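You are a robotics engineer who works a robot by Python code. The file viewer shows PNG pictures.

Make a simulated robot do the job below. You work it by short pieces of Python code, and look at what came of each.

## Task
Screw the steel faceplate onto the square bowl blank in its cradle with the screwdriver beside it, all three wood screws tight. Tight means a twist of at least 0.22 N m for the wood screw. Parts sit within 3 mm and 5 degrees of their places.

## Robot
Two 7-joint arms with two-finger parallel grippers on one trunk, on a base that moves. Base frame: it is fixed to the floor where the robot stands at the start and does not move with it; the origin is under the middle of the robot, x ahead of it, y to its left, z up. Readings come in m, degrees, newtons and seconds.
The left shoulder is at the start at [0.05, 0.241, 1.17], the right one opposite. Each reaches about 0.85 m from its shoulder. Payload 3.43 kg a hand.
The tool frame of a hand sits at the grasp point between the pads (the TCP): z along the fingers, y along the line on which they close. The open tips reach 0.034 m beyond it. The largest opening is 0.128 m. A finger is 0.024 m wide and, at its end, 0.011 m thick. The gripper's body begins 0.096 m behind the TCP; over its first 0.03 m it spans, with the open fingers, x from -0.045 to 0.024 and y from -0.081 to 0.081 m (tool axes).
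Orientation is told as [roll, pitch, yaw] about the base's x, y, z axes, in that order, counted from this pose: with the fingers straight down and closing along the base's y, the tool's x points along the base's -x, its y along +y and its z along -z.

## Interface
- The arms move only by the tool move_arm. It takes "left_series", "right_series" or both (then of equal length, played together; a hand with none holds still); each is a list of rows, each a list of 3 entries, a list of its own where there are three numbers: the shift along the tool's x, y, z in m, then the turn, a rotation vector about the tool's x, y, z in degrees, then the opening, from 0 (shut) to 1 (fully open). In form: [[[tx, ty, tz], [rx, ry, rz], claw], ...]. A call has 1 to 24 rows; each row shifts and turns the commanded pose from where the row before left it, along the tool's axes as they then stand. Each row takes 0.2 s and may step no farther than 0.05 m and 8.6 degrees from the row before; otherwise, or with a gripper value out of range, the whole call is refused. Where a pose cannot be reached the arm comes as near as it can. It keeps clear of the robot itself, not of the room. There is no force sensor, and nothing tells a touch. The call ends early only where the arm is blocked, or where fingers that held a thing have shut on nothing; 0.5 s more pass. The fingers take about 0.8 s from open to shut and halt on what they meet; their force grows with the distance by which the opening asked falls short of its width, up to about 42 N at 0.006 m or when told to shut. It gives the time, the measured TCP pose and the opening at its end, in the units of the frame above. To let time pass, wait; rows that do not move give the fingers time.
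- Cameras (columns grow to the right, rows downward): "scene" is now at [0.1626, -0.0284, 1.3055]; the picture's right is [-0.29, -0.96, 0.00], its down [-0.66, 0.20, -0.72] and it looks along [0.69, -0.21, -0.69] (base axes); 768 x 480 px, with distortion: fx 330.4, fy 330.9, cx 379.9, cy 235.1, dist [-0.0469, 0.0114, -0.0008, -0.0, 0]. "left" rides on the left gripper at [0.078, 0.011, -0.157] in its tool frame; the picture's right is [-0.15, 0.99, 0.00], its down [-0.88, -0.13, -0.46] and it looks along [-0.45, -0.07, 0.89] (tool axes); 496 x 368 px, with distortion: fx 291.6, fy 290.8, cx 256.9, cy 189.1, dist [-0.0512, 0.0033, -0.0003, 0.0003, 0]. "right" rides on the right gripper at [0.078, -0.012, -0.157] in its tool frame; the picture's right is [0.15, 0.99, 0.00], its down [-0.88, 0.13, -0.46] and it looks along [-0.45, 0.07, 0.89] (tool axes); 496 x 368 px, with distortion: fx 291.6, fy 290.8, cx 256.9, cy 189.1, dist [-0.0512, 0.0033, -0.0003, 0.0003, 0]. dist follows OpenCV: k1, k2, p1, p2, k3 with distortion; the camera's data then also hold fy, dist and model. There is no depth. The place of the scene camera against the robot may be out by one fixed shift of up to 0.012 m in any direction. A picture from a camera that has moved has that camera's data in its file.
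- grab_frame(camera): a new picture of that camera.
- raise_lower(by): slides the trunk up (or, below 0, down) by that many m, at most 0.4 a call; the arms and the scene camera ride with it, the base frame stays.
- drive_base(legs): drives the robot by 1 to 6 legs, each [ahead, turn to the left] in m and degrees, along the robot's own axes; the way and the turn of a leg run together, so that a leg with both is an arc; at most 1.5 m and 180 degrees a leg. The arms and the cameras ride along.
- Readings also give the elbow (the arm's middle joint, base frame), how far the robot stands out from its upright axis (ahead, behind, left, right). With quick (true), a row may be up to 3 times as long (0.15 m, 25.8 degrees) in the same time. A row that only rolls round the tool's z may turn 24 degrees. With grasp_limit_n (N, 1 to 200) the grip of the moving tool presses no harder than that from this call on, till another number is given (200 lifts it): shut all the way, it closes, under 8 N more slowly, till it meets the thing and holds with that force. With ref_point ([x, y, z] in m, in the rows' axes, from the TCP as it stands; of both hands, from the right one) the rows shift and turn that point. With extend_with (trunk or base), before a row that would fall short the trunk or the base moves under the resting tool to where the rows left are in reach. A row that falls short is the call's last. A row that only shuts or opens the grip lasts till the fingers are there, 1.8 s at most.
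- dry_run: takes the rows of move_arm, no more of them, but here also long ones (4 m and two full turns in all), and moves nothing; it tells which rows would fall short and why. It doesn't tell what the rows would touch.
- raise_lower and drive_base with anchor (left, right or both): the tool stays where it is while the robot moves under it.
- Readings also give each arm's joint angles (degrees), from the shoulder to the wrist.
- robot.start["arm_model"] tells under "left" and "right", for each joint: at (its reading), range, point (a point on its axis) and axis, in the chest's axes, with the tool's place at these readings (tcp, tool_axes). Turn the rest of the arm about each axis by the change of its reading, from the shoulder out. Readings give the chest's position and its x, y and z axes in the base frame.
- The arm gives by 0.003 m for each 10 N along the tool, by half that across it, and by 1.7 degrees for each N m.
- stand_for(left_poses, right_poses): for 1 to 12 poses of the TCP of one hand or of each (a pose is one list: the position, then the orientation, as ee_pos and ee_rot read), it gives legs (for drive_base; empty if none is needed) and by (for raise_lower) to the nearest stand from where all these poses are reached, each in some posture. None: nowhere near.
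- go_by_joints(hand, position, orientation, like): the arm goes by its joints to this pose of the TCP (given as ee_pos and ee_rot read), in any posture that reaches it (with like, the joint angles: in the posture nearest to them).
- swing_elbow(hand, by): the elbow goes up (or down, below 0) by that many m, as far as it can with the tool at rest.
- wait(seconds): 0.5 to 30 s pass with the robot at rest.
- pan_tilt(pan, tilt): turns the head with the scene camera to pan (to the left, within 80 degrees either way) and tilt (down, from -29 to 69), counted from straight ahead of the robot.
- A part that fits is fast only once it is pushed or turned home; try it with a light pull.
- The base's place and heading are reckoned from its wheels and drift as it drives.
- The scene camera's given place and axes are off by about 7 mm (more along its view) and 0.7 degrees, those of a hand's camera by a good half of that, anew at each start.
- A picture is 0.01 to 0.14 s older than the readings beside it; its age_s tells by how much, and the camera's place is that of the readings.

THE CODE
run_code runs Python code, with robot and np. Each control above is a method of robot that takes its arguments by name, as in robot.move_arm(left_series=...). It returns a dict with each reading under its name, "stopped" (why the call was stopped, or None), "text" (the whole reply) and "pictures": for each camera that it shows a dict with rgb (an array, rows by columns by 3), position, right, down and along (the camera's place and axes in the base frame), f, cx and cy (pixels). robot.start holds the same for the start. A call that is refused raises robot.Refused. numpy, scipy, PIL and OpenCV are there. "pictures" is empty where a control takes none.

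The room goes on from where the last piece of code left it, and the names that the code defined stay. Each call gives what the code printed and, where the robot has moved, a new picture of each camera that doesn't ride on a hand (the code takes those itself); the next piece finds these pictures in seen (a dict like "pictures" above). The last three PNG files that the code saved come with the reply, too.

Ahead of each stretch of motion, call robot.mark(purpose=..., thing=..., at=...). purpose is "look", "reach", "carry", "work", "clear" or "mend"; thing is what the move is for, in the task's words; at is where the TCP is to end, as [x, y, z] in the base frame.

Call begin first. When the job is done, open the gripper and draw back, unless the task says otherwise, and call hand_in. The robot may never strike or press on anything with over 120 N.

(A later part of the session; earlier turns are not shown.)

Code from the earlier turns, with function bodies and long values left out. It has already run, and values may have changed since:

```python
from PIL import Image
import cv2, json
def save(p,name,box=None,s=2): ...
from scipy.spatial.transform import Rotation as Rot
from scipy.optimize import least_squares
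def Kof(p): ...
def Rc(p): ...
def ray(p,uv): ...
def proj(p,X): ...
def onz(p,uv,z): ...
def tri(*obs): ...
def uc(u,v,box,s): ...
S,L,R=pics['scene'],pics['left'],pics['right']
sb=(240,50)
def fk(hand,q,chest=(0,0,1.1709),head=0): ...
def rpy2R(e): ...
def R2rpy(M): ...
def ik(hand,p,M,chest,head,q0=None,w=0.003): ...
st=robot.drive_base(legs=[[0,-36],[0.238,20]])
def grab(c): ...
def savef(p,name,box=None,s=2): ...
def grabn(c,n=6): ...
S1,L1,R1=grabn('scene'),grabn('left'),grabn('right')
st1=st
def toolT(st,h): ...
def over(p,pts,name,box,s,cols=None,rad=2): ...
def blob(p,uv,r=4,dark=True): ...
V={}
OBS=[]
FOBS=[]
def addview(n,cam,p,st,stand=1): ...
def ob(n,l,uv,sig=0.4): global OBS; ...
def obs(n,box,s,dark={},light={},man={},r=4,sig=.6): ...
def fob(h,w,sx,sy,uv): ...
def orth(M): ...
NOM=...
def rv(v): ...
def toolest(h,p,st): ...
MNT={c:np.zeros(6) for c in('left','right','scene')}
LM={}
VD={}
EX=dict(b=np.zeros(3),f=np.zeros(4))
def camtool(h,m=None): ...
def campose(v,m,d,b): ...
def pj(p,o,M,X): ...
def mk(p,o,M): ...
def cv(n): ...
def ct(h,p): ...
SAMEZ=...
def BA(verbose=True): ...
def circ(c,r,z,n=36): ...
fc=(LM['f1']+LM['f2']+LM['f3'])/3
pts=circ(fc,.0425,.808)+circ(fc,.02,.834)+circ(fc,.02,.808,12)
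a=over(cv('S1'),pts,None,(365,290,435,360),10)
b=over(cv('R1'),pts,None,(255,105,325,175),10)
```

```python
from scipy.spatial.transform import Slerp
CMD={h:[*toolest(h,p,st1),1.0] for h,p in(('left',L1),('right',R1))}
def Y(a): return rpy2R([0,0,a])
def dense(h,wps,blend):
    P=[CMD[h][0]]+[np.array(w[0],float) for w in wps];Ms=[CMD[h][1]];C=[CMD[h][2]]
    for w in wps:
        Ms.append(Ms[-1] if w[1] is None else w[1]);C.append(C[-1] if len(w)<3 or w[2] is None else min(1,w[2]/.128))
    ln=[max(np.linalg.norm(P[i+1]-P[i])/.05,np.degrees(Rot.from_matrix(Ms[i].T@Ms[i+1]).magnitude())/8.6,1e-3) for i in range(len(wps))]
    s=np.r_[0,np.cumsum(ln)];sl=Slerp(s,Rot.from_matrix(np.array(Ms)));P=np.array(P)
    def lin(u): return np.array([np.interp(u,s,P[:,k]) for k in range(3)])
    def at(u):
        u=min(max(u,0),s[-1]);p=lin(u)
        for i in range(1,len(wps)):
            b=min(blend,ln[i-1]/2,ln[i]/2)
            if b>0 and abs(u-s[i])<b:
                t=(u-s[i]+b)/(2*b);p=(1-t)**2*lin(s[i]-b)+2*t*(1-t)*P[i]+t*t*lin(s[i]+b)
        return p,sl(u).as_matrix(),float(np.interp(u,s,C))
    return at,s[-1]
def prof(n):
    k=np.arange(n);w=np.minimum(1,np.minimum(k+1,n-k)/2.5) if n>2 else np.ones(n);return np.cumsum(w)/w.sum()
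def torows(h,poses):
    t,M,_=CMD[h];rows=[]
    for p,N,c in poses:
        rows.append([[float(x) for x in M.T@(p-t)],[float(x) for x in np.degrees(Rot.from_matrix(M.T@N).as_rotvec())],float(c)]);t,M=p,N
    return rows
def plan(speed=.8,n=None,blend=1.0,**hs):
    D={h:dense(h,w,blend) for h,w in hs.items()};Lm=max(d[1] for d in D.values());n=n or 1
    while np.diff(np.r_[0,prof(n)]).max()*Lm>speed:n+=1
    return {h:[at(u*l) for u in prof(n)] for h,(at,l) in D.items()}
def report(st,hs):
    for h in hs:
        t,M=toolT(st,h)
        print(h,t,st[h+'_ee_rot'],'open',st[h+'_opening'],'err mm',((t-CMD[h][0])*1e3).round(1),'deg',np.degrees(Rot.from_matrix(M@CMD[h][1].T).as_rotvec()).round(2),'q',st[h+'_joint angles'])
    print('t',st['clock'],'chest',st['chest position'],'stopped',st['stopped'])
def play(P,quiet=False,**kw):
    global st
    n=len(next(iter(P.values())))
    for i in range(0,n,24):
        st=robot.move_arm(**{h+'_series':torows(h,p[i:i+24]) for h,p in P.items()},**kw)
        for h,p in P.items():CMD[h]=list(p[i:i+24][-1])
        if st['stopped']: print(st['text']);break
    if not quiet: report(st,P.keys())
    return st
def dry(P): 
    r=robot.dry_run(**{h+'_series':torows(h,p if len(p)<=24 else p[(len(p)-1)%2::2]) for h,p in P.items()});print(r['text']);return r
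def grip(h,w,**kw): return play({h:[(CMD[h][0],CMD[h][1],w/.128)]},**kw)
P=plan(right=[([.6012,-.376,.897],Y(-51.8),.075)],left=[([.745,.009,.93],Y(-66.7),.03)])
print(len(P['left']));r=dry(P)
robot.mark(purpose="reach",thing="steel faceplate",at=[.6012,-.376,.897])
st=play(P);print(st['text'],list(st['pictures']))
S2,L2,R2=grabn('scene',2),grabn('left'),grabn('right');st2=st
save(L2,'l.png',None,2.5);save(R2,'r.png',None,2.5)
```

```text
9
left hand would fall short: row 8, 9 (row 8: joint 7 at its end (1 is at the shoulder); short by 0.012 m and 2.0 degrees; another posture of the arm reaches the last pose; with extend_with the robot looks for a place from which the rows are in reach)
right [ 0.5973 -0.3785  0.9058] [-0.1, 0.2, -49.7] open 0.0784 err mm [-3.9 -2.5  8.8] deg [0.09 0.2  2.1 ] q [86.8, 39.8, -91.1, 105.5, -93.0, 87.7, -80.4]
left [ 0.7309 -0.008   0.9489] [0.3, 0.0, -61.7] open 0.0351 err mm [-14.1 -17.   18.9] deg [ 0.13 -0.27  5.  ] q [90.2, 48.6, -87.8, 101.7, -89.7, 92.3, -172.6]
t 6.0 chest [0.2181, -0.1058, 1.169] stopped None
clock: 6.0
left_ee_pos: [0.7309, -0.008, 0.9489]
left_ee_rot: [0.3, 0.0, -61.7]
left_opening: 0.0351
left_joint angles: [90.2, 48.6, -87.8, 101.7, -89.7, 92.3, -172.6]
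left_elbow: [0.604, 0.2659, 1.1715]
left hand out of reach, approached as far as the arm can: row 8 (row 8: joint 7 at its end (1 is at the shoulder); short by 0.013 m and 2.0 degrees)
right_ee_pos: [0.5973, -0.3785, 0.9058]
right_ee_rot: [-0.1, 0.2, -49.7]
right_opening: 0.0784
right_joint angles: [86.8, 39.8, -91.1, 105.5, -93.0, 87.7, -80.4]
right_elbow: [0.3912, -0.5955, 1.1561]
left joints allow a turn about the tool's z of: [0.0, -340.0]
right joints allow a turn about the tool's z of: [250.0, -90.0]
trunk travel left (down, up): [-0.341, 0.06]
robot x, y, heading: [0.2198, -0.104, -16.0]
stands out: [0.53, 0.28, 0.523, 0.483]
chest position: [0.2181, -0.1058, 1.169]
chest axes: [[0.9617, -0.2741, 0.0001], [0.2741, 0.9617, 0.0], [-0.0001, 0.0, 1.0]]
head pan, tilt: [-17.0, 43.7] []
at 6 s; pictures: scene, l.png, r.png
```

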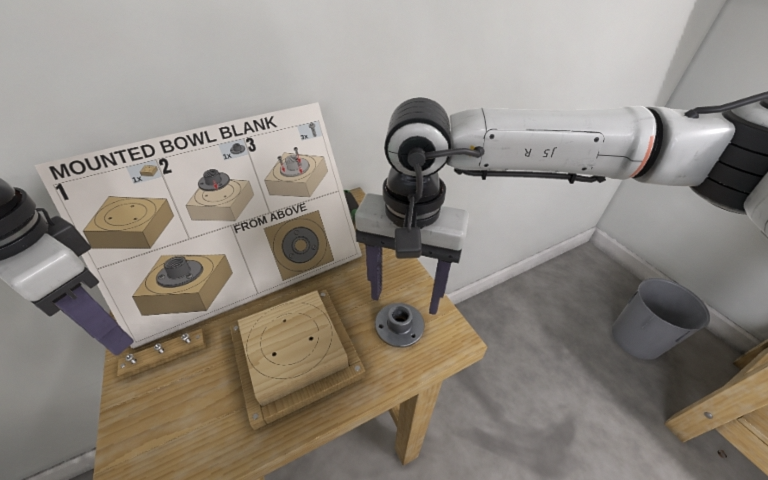

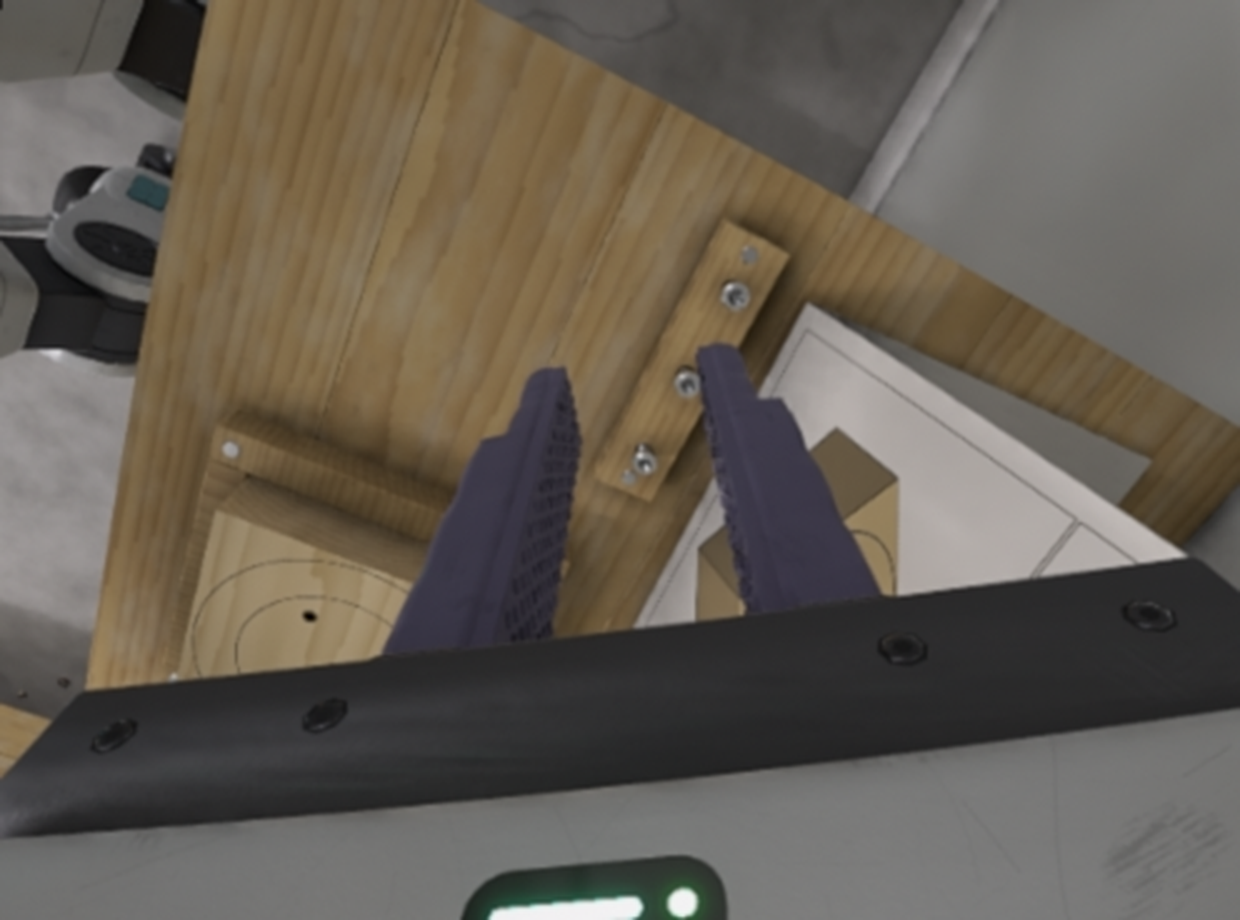

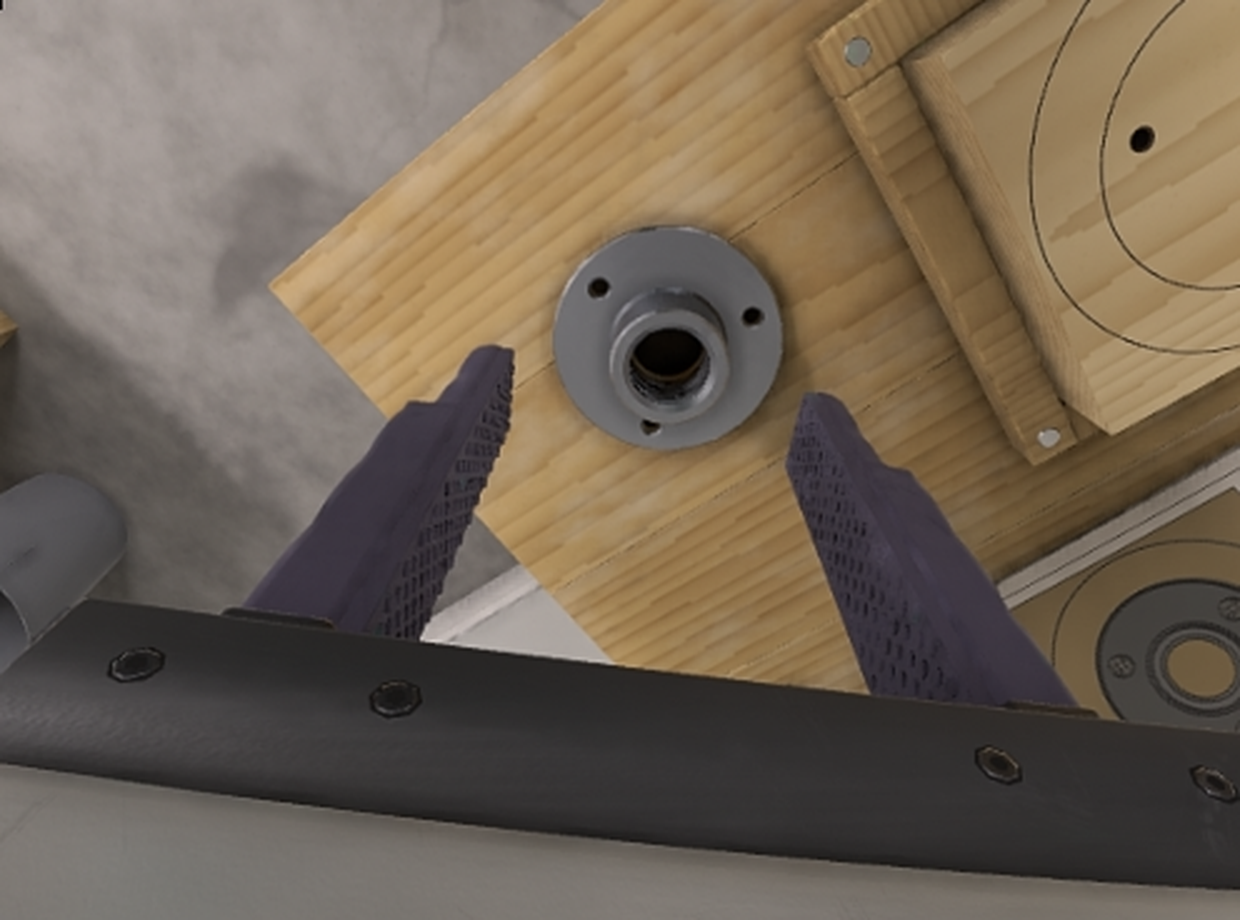

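```python
CMD['right']=list(P['right'][7]);CMD['left']=[*toolest('left',L2,st2),P['left'][7][2]]
print(CMD['right'][0],toolest('right',R2,st2)[0])
def play(P,quiet=False,check=True,**kw):
    global st
    n=len(next(iter(P.values())))
    if check:
        r=robot.dry_run(**{h+'_series':torows(h,p if len(p)<=24 else p[(len(p)-1)%2::2]) for h,p in P.items()})
        if 'fall short' in r['text']: raise RuntimeError(r['text'])
    for i in range(0,n,24):
        st=robot.move_arm(**{h+'_series':torows(h,p[i:i+24]) for h,p in P.items()},**kw)
        for h,p in P.items():CMD[h]=list(p[i:i+24][-1])
        if st['stopped'] or 'out of reach' in st['text']: print(st['text']);raise RuntimeError('short')
    if not quiet: report(st,P.keys())
    return st
def grip(h,w,**kw): return play({h:[(CMD[h][0],CMD[h][1],w/.128)]},check=False,**kw)
def auto(n,dark=(),light=()):
    p=cv(n)
    for l in list(dark)+list(light):
        uv=proj(p,LM[l])[0];d=(LM[l]-p['position'])@p['along'];r=(.0028 if l in dark else .0035)*p['f']/d+2
        b=blob(p,uv,r,l in dark);print(n,l,(np.array(b)-uv).round(1),end='; ');ob(n,l,b,.3 if l in'ABC' else .5)
    print()
addview('L2','left',L2,st2);addview('R2','right',R2,st2)
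auto('L2',['A'],['nFL','n1','n2']);auto('R2',['B','f1','f2'],['nFR','nBR'])
obs('L2',(0,0),2.5,man=dict(s1=(644,461),s2=(687,383),s3=(735,295),cBL=(808,302)))
obs('R2',(0,0),2.5,man=dict(tFR=(269,288),bBR=(1113,435)))
BA()
save(L2,'a.png',(200,80,330,210),9)
over(cv('R2'),circ(fc,.042,.808)+circ(fc,.02,.832)+circ(fc,.02,.808,12),'b.png',(180,80,350,200),8)
```

```text
[ 0.5974 -0.378   0.9086] [ 0.597  -0.3785  0.9063]
L2 A [ 0.1 -0.7]; L2 nFL [-0.5 -0.6]; L2 n1 [ 3.2 -3.3]; L2 n2 [ 2.7 -3.1]; 
R2 B [-1.  -0.7]; R2 f1 [-0.5 -1. ]; R2 f2 [ 0.4 -0.7]; R2 nFR [-0.7 -0.2]; R2 nBR [-0.  -0.7]; 
S0 rms 0.22 [] [-0.1  0.   0.1]
R0 rms 0.17 [] [ 0.1 -0.  -0. ]
S1 rms 0.21 [] [ 0.1 -0.1 -0.1]
L1 rms 0.25 [] [-0.1  0.   0.4]
R1 rms 0.39 [('tFR', array([-0.5,  1.9]))] [-0.1  0.1 -0.1]
L2 rms 0.17 [] [ 0.  -0.1 -0.2]
R2 rms 0.26 [] [ 0.1  0.  -0. ]
left [-4.6  0.4 -3.2] [-0.29 -0.1   0.13] sd [1.  0.6 1.8] [0.15 0.17 0.1 ]
right [-3.4 -1.2  1.3] [ 0.51  0.22 -0.  ] sd [0.9 0.6 1.6] [0.13 0.14 0.09]
scene [4.2 4.4 9.2] [0.31 0.28 0.12] sd [1.7 2.2 2. ] [0.2  0.16 0.13]
[ 0.0015  0.0046 -0.0018] [-0.0003  0.0009  0.      0.0001]
A [ 0.6365 -0.1777  0.8501] [0.6 0.6 1.7]
B [ 0.6305 -0.2328  0.85  ] [0.6 0.6 1.7]
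C [ 0.6806 -0.2108  0.85  ] [0.7 0.6 1.7]
bBL [ 0.7209 -0.1495  0.8501] [0.9 0.8 1.7]
bBR [ 0.7068 -0.2786  0.8501] [0.9 0.7 1.7]
cBL [0.7994 0.0165 0.8021] [1.1 1.  2.4]
cBR [ 0.7727 -0.4042  0.8022] [1.5 1.2 2.4]
f1 [ 0.6132 -0.3459  0.8048] [0.8 0.6 1.9]
f2 [ 0.5695 -0.3805  0.8047] [0.7 0.7 1.9]
f3 [ 0.6212 -0.4014  0.8048] [1.  0.8 1.9]
n1 [ 0.7547 -0.082   0.8113] [0.8 0.8 2. ]
n2 [0.7663 0.0275 0.8114] [0.8 0.9 2. ]
nBL [ 0.7322 -0.1407  0.8201] [1.  0.8 1.7]
nBR [ 0.7153 -0.29    0.8201] [0.9 0.7 1.7]
nFL [ 0.5826 -0.124   0.8201] [0.7 0.7 1.7]
nFR [ 0.5663 -0.2733  0.82  ] [0.7 0.6 1.7]
neck [ 0.8561 -0.4499  0.8169] [8.5 5.  7.5]
s1 [ 0.7557 -0.0672  0.8248] [0.8 0.8 1.9]
s2 [ 0.76   -0.0275  0.8247] [0.8 0.9 1.9]
s3 [0.7646 0.0126 0.8247] [0.8 0.9 2. ]
tBR [ 0.9847 -0.5247  0.7996] [3.8 2.6 2.2]
tFL [0.5477 0.0844 0.7996] [2.4 1.6 2.2]
tFR [ 0.4898 -0.4708  0.7996] [0.9 1.1 2.2]
tip [ 0.7614 -0.4392  0.8053] [1.8 1.3 2.8]
at 6 s; pictures: a.png, b.png
```

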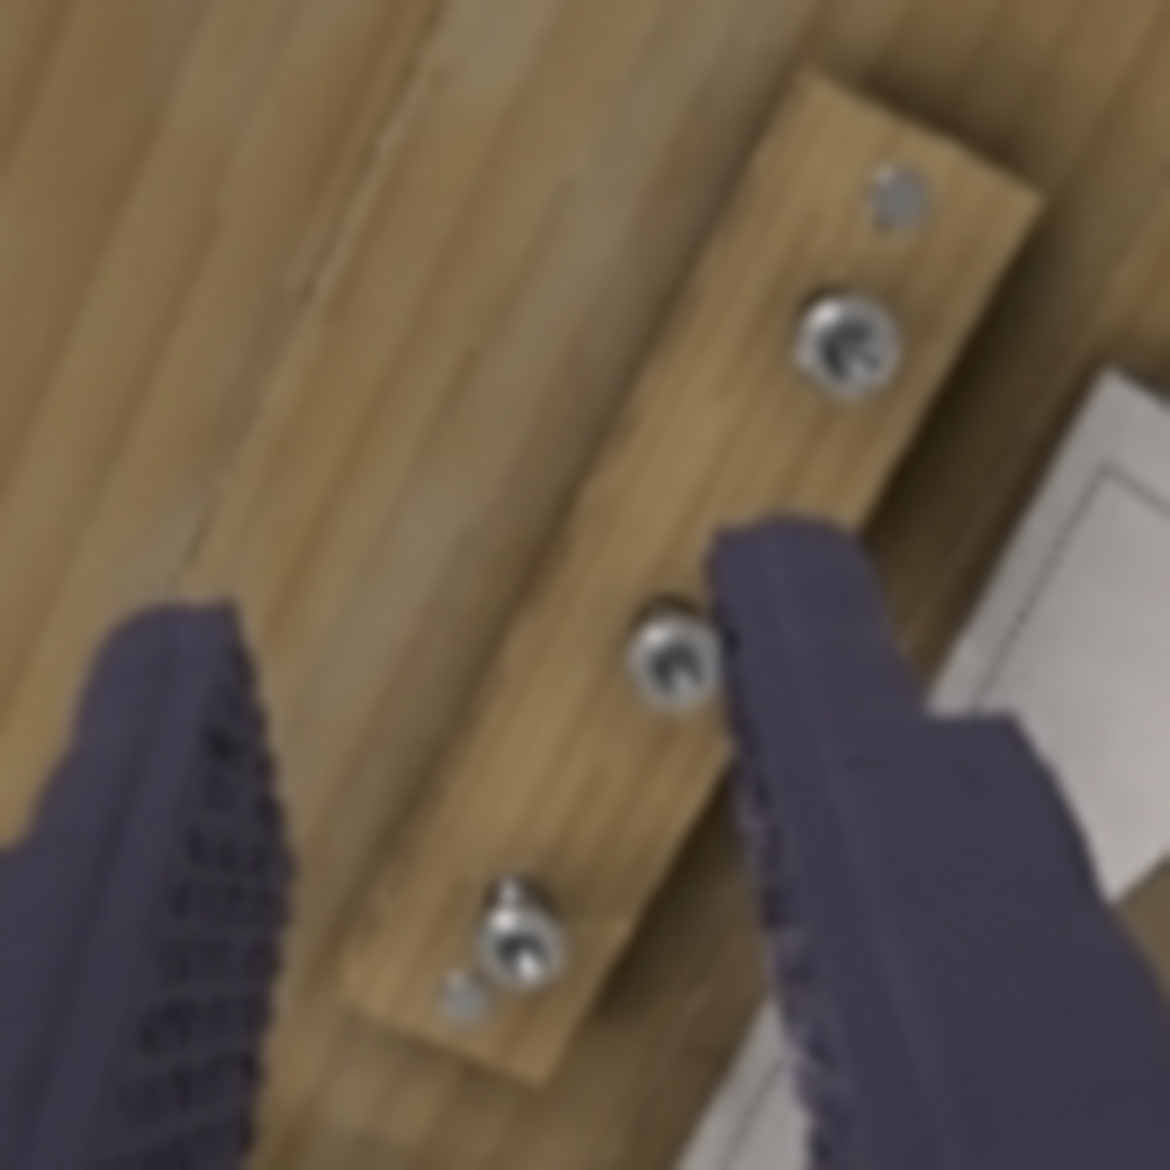

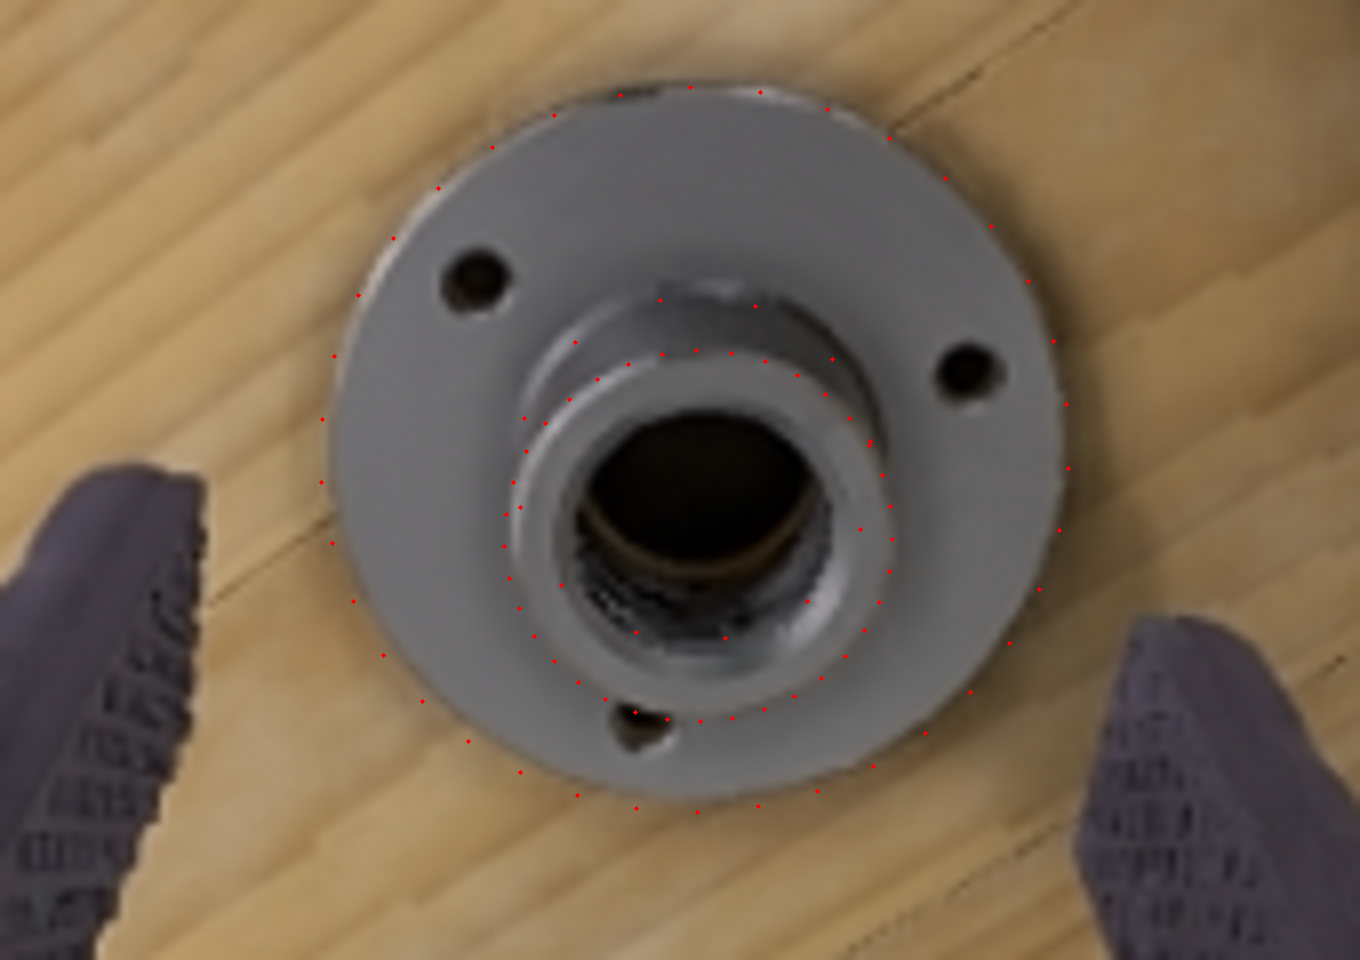

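```python
CMD['right'][:2]=toolest('right',R2,st2)
fc=(LM['f1']+LM['f2']+LM['f3'])/3;bc=(LM['A']+LM['B']+LM['C'])/3
def ang(v): return np.degrees(np.arctan2(v[1],v[0]))
print(fc,bc,[ang(LM[l]-fc) for l in('f1','f2','f3')],[ang(LM[l]-bc) for l in'ABC'])
g=[fc[0],fc[1],.8445]
robot.mark(purpose="reach",thing="steel faceplate",at=[float(x) for x in g])
play(plan(right=[([g[0],g[1],.875],Y(-51.7),.062),(g,None,.056)],speed=.4,blend=.3))
R3=grabn('right');st3=st;print(toolest('right',R3,st3)[0])
addview('R3','right',R3,st3);auto('R3',['f1','f2'],['nBR'])
save(R3,'r.png',None,2.5)
```

```text
[ 0.6013 -0.3759  0.8048] [ 0.6492 -0.2071  0.8501] [np.float64(68.36819819289899), np.float64(-171.88926284845445), np.float64(-51.945189220847084)] [np.float64(113.33787776845882), np.float64(-126.11158247228748), np.float64(-6.696901967027306)]
right [ 0.6022 -0.3771  0.8455] [-0.1, -0.1, -51.7] open 0.0574 err mm [ 0.9 -1.2  1. ] deg [-0.14  0.02 -0.  ] q [80.8, 38.1, -94.4, 102.7, -99.5, 82.0, -78.7]
t 7.5 chest [0.2182, -0.1058, 1.169] stopped None
[ 0.6019 -0.3766  0.8458]
R3 f1 [-0.1  0.7]; R3 f2 [0.8 1. ]; R3 nBR [-0.2  1.1];
at 7 s; pictures: scene, r.png
```

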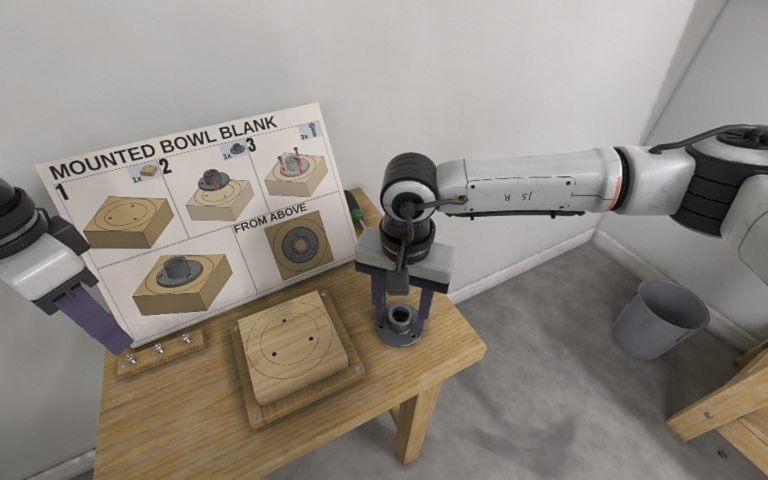

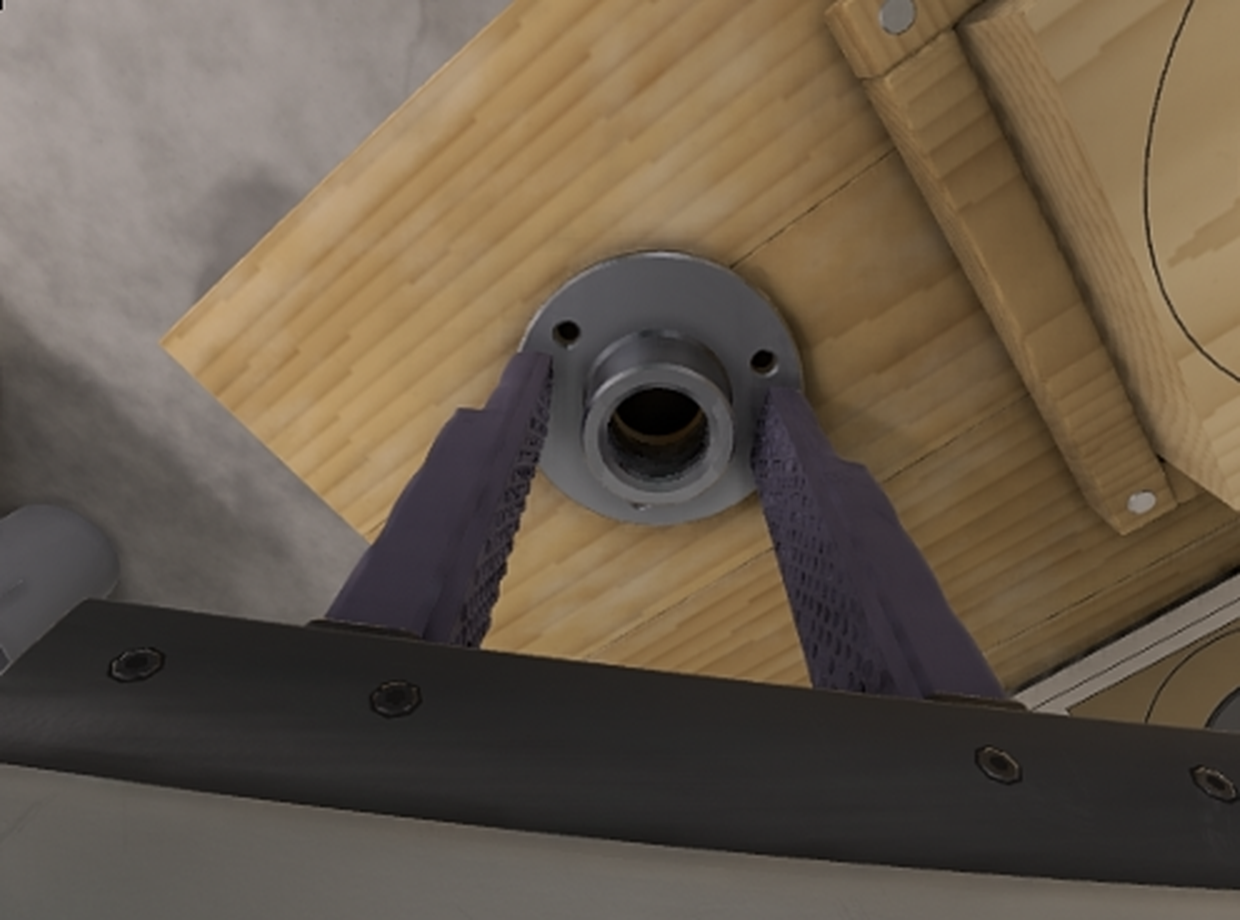

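```python
grip('right',0.0)
R4=grabn('right',3);st4=st
robot.mark(purpose="carry",thing="steel faceplate",at=[float(bc[0]),float(bc[1]),.895])
play(plan(right=[([fc[0],fc[1]+.01,.925],Y(-45)),([bc[0]-.002,bc[1]-.008,.925],Y(-7.5)),([bc[0],bc[1],.904],Y(-6.4))],speed=.6,blend=1))
R5=grabn('right');st5=st;S5=grabn('scene',2);print(toolest('right',R5,st5)[0])
addview('R5','right',R5,st5)
save(R5,'r.png',None,2.5)
```

```text
right [ 0.6024 -0.3769  0.8454] [-0.1, -0.1, -51.7] open 0.0396 err mm [ 1.1 -1.   0.9] deg [-0.14  0.02 -0.  ] q [80.8, 38.0, -94.4, 102.6, -99.5, 82.0, -78.7]
t 8.6 chest [0.2182, -0.1058, 1.169] stopped None
right [ 0.6519 -0.2088  0.9049] [0.0, -0.2, -6.5] open 0.0396 err mm [ 2.7 -1.7  0.9] deg [-0.02 -0.2  -0.1 ] q [87.0, 9.1, -91.5, 86.3, -93.1, 87.7, -112.0]
t 11.7 chest [0.2184, -0.1059, 1.1693] stopped None
[ 0.6518 -0.2087  0.905 ]
at 12 s; pictures: scene, r.png
```

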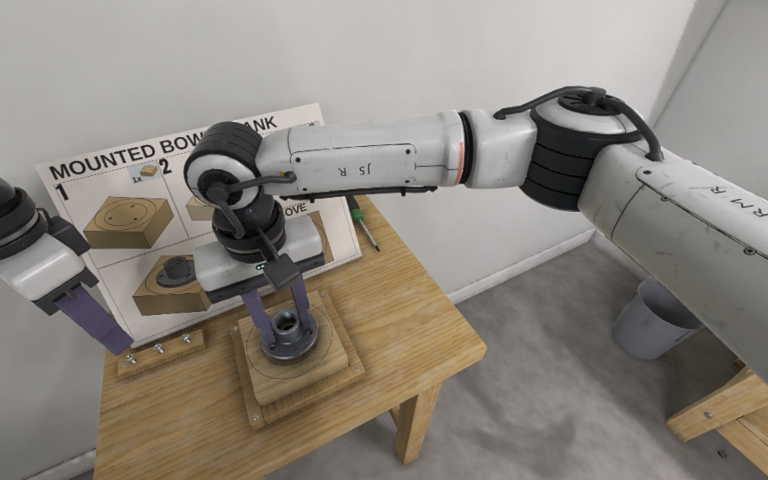

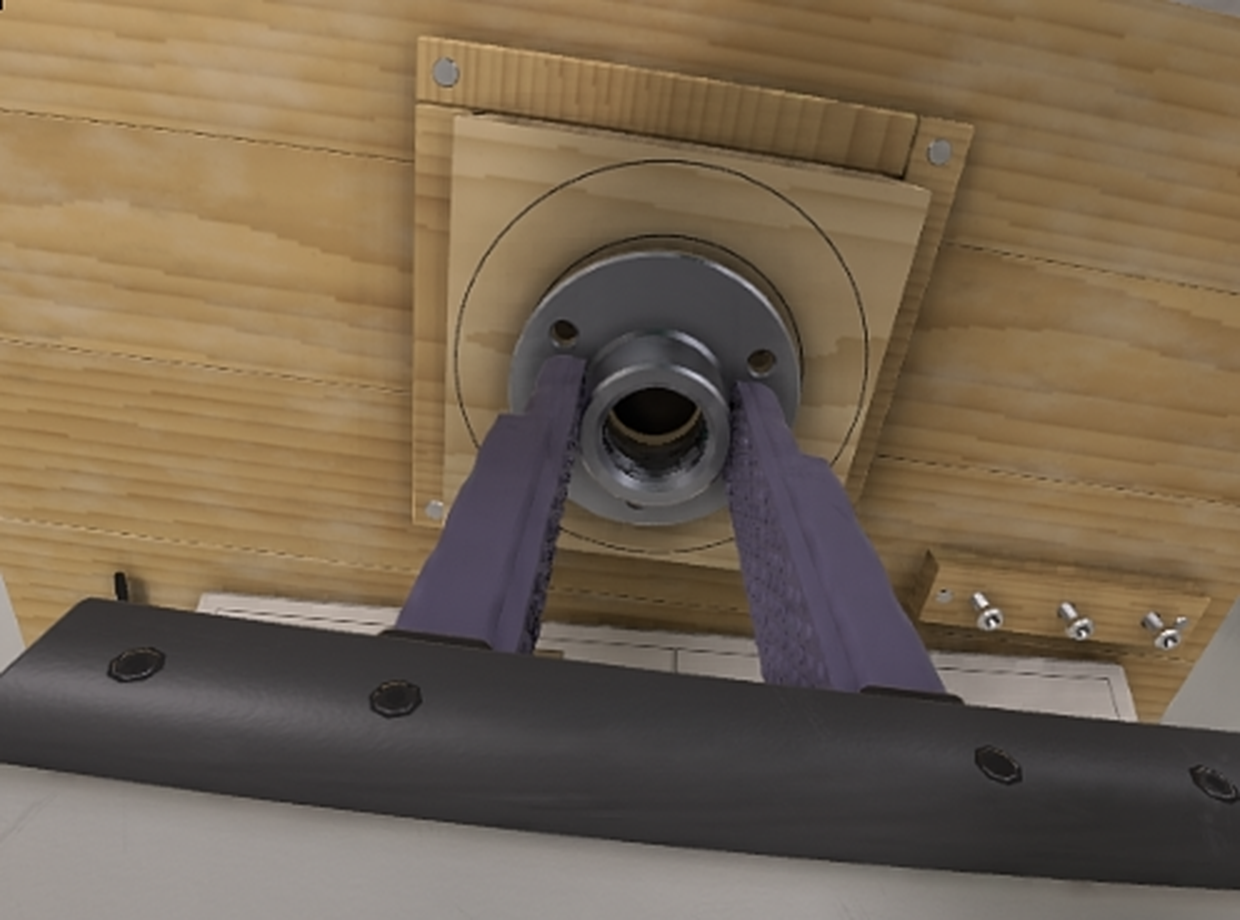

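```python
auto('R5',[],['nFL','nFR','nBR','n1'])
obs('R5',(0,0),2.5,man=dict(s1=(991,617),s2=(1080,627),s3=(1168,637),tip=(118,571),cBR=(203,593),cBL=(1123,665)))
obs('R3',(0,0),2.5,man=dict(tFR=(160,345)))
BA()
def ortho(p,c,z,half,n=700,marks=[],circs=[]):
    # up = +x, right = -y
    a=np.linspace(half,-half,n);X,Yy=np.meshgrid(c[0]+a,c[1]+a,indexing='ij')
    uv=pj(p,p['position'],Rc(p),np.c_[X.ravel(),Yy.ravel(),np.full(n*n,z)]).astype(np.float32).reshape(n,n,2)
    im=cv2.remap(p['rgb'],uv[...,0],uv[...,1],cv2.INTER_CUBIC);k=(n-1)/(2*half)
    for m,r in circs: cv2.circle(im,(int(round((half-(m[1]-c[1]))*k*16)),int(round((half-(m[0]-c[0]))*k*16))),int(r*k*16),(255,0,0),1,cv2.LINE_AA,4)
    return im
bc=(LM['A']+LM['B']+LM['C'])/3
def vtool(n):
    v=V[n];cv(n);t,M=v['T'];d=VD.get(n,np.zeros(6));return t+d[:3],rv(d[3:])@M
print(vtool('R3')[0],vtool('R5')[0],bc)
zf=.806+vtool('R5')[0][2]-vtool('R3')[0][2]
cs=[(LM[l],.003) for l in'ABC']+[(bc,.042),(bc,.02)]
Image.fromarray(np.hstack([ortho(cv('R5'),bc,zf,.05,801,circs=cs),ortho(cv('R5'),bc,bc[2],.07,801,circs=[(bc,.0445),(bc,.063)])])).save('a.png')
```

```text
R5 nFL [-0.4  1.8]; R5 nFR [0.1 1.6]; R5 nBR [1.  1.2]; R5 n1 [0.1 1.1]; 
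S0 rms 0.22 [] [-0.1  0.1  0.1]
R0 rms 0.19 [] [ 0.1 -0.   0. ]
S1 rms 0.26 [] [ 0.1 -0.1 -0.1]
L1 rms 0.26 [] [-0.1  0.   0.4]
R1 rms 0.44 [('tFR', array([-0.6,  2.2]))] [-0.   0.1 -0.2]
L2 rms 0.21 [] [ 0.2 -0.1 -0.2]
R2 rms 0.15 [] [ 0.5 -0.1 -0. ]
R3 rms 0.28 [] [-0.2  0.2  0.1]
R5 rms 0.20 [] [-0.3 -0.  -0. ]
left [-3.7  0.3 -3.9] [-0.33 -0.23  0.11] sd [0.9 0.6 1.6] [0.13 0.15 0.1 ]
right [-2.6 -1.4  0.4] [0.45 0.12 0.02] sd [0.7 0.5 1.4] [0.1  0.12 0.09]
scene [4.5 4.4 8.1] [0.39 0.24 0.15] sd [1.6 2.2 1.7] [0.19 0.15 0.12]
[ 0.0013  0.0042 -0.0009] [-0.0002  0.0013  0.0001  0.0001]
A [ 0.6367 -0.1775  0.851 ] [0.5 0.5 1.5]
B [ 0.6306 -0.2326  0.8509] [0.6 0.4 1.5]
C [ 0.6809 -0.2106  0.8509] [0.6 0.5 1.5]
bBL [ 0.7212 -0.1493  0.851 ] [0.9 0.7 1.5]
bBR [ 0.7071 -0.2785  0.851 ] [0.9 0.6 1.5]
cBL [0.7988 0.017  0.8046] [0.9 0.8 1.8]
cBR [ 0.7723 -0.4038  0.8047] [1.1 1.  1.8]
f1 [ 0.6133 -0.3458  0.8054] [0.7 0.5 1.8]
f2 [ 0.5697 -0.3803  0.8054] [0.6 0.5 1.8]
f3 [ 0.6215 -0.4013  0.8054] [0.9 0.7 1.8]
n1 [ 0.755  -0.0817  0.8126] [0.7 0.6 1.6]
n2 [0.7663 0.0278 0.8127] [0.8 0.8 1.7]
nBL [ 0.7328 -0.1404  0.8207] [1.  0.7 1.6]
nBR [ 0.716  -0.2898  0.8206] [0.7 0.5 1.6]
nFL [ 0.583  -0.1238  0.8208] [0.6 0.5 1.5]
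nFR [ 0.5665 -0.2732  0.8207] [0.6 0.4 1.6]
neck [ 0.8568 -0.4499  0.8179] [8.5 5.  7.5]
s1 [ 0.7558 -0.0668  0.8258] [0.7 0.6 1.6]
s2 [ 0.7602 -0.0273  0.8257] [0.7 0.7 1.6]
s3 [0.7646 0.0129 0.8257] [0.8 0.8 1.6]
tBR [ 0.9864 -0.5251  0.8002] [3.5 2.4 1.9]
tFL [0.5478 0.0848 0.8002] [2.2 1.4 1.9]
tFR [ 0.4902 -0.4711  0.8002] [0.7 0.9 1.9]
tip [ 0.7616 -0.4392  0.8063] [1.4 1.2 2.2]
[ 0.6017 -0.3763  0.8458] [ 0.6514 -0.2087  0.905 ] [ 0.6494 -0.2069  0.851 ]
at 12 s; pictures: a.png
```

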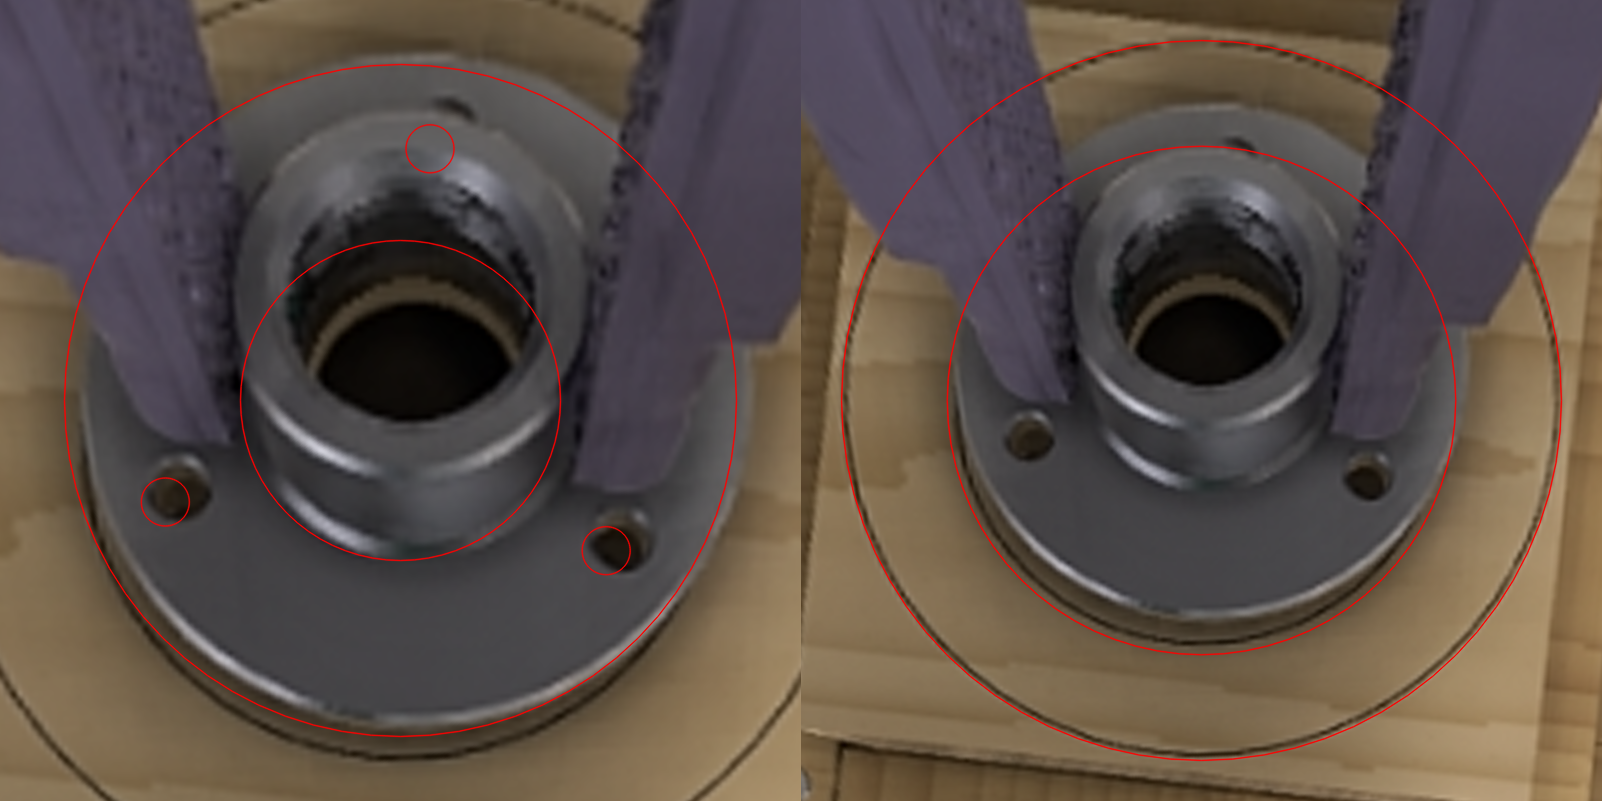

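```python
c=CMD['right'][0].copy()
play(plan(right=[(c+[-.0012,.0017,-.005],Y(-5.9)),(c+[-.0012,.0017,-.0095],None)],speed=.08,blend=0))
R6=grabn('right');st6=st;addview('R6','right',R6,st6)
def fitview(n):
    v=V[n];oo=[o for o in OBS if o[0]==n];X=np.array([LM[o[1]] for o in oo]);U=np.array([o[2] for o in oo]);sg=np.array([o[3] for o in oo])
    f=lambda d:np.r_[((pj(v['p'],*campose(v,MNT[v['cam']],d,EX['b']),X)-U)/sg[:,None]).ravel(),d[:3]/.0005,d[3:]/.001]
    s=least_squares(f,np.zeros(6),x_scale=.001);VD[n]=s.x;print(n,'d',(s.x[:3]*1e3).round(2),'res',np.abs(s.fun[:-6]).max().round(2),'tool',vtool(n)[0] if v['cam']!='scene' else '')
auto('R6',[],['nFL','nFR','nBR','n1']);fitview('R6')
Image.fromarray(np.hstack([ortho(cv('R6'),bc,bc[2]+.006,.05,801,circs=cs),ortho(cv('R6'),bc,bc[2],.07,801)])).save('a.png')
```

```text
right [ 0.6489 -0.2071  0.8979] [0.0, -0.3, -6.0] open 0.0396 err mm [ 0.9 -1.7  3.4] deg [-0.03 -0.3  -0.1 ] q [86.3, 8.8, -92.1, 86.4, -93.8, 87.0, -112.0]
t 12.8 chest [0.2185, -0.1059, 1.1693] stopped None
R6 nFL [ 0. -0.]; R6 nFR [-0.2 -0.2]; R6 nBR [-0.2 -0.3]; R6 n1 [ 0.5 -0.2]; 
R6 d [ 0.14 -0.   -0.07] res 0.93 tool [ 0.6497 -0.206   0.8969]
at 13 s; pictures: scene, a.png
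```

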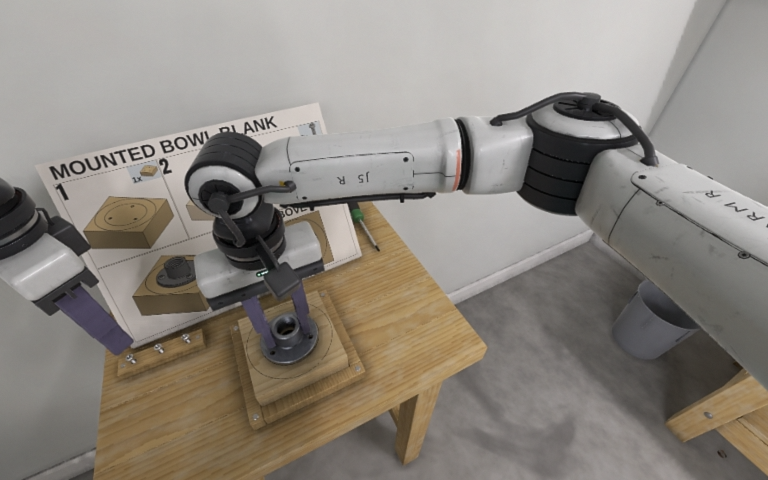

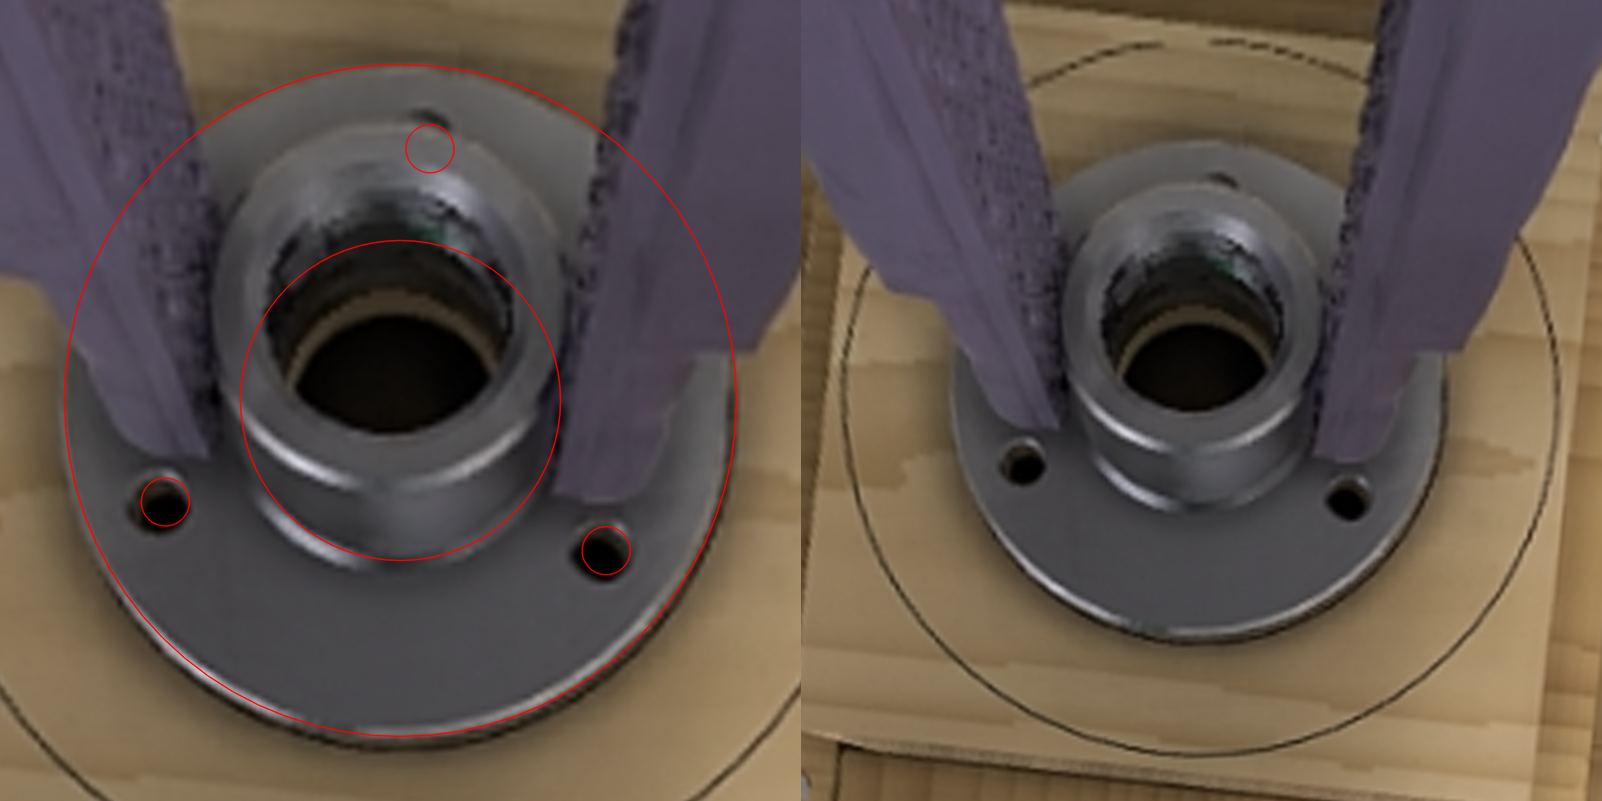

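```python
c=CMD['right'][0].copy();M=CMD['right'][1]
play(dict(right=[(c+[0,-.0008,0],M,0),(c+[0,-.0008,-.0015],M,0)]))
R7=grabn('right');st7=st;addview('R7','right',R7,st7)
auto('R7',[],['nFL','nFR','nBR','n1']);fitview('R7')
Image.fromarray(np.hstack([ortho(cv('R7'),bc,bc[2]+.006,.05,801,circs=cs),ortho(cv('R7'),bc,bc[2],.07,801)])).save('a.png')
```

```text
right [ 0.6492 -0.2064  0.8949] [-0.1, -0.3, -6.0] open 0.0396 err mm [ 1.2 -0.2  1.9] deg [-0.13 -0.29 -0.1 ] q [86.2, 8.7, -92.2, 86.3, -93.9, 86.9, -112.0]
t 13.4 chest [0.2183, -0.1059, 1.1694] stopped None
R7 nFL [-1.3  0. ]; R7 nFR [-1.1  0.3]; R7 nBR [-1.1 -0.4]; R7 n1 [-0.4 -0.4]; 
R7 d [-0.01  0.68  0.16] res 0.9 tool [ 0.6494 -0.2057  0.8957]
at 13 s; pictures: scene, a.png
```

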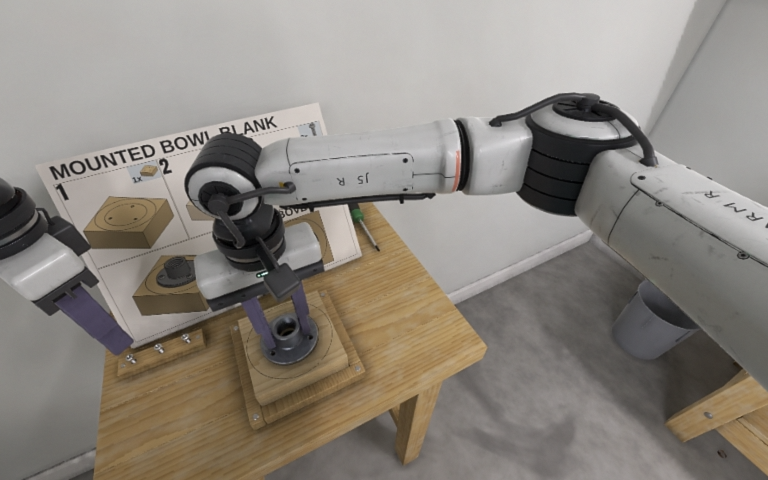

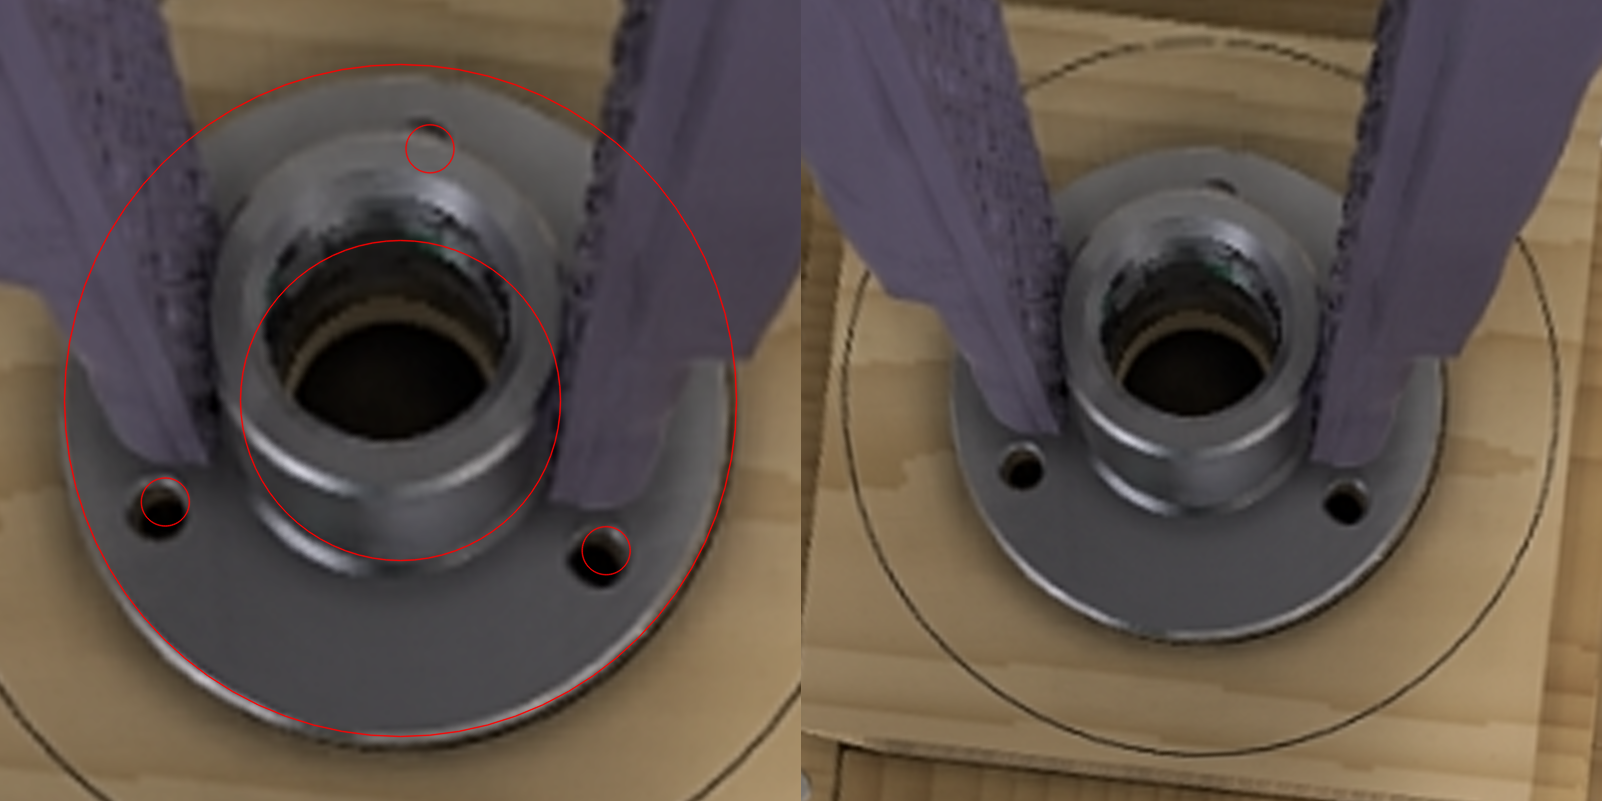

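```python
c=CMD['right'][0].copy();M=CMD['right'][1]
play(dict(right=[(c+[.0007,-.0012,0],M,0)]))
R8=grabn('right');st8=st;addview('R8','right',R8,st8)
auto('R8',[],['nFL','nFR','nBR','n1']);fitview('R8')
Image.fromarray(np.hstack([ortho(cv('R8'),bc,bc[2]+.006,.05,801,circs=cs),ortho(cv('R8'),bc,bc[2],.07,801)])).save('a.png')
```

```text
right [ 0.6482 -0.207   0.8954] [0.0, -0.3, -6.0] open 0.0396 err mm [-0.5  0.4  2.4] deg [-0.03 -0.3  -0.1 ] q [86.2, 8.8, -92.2, 86.3, -93.8, 86.9, -112.1]
t 13.8 chest [0.2182, -0.1057, 1.1694] stopped None
R8 nFL [-0.7 -1.3]; R8 nFR [-0.5 -1.1]; R8 nBR [-0.4 -1.1]; R8 n1 [ 0.2 -1.2]; 
R8 d [0.71 0.3  0.33] res 0.72 tool [ 0.6493 -0.2066  0.8956]
at 14 s; pictures: scene, a.png
```

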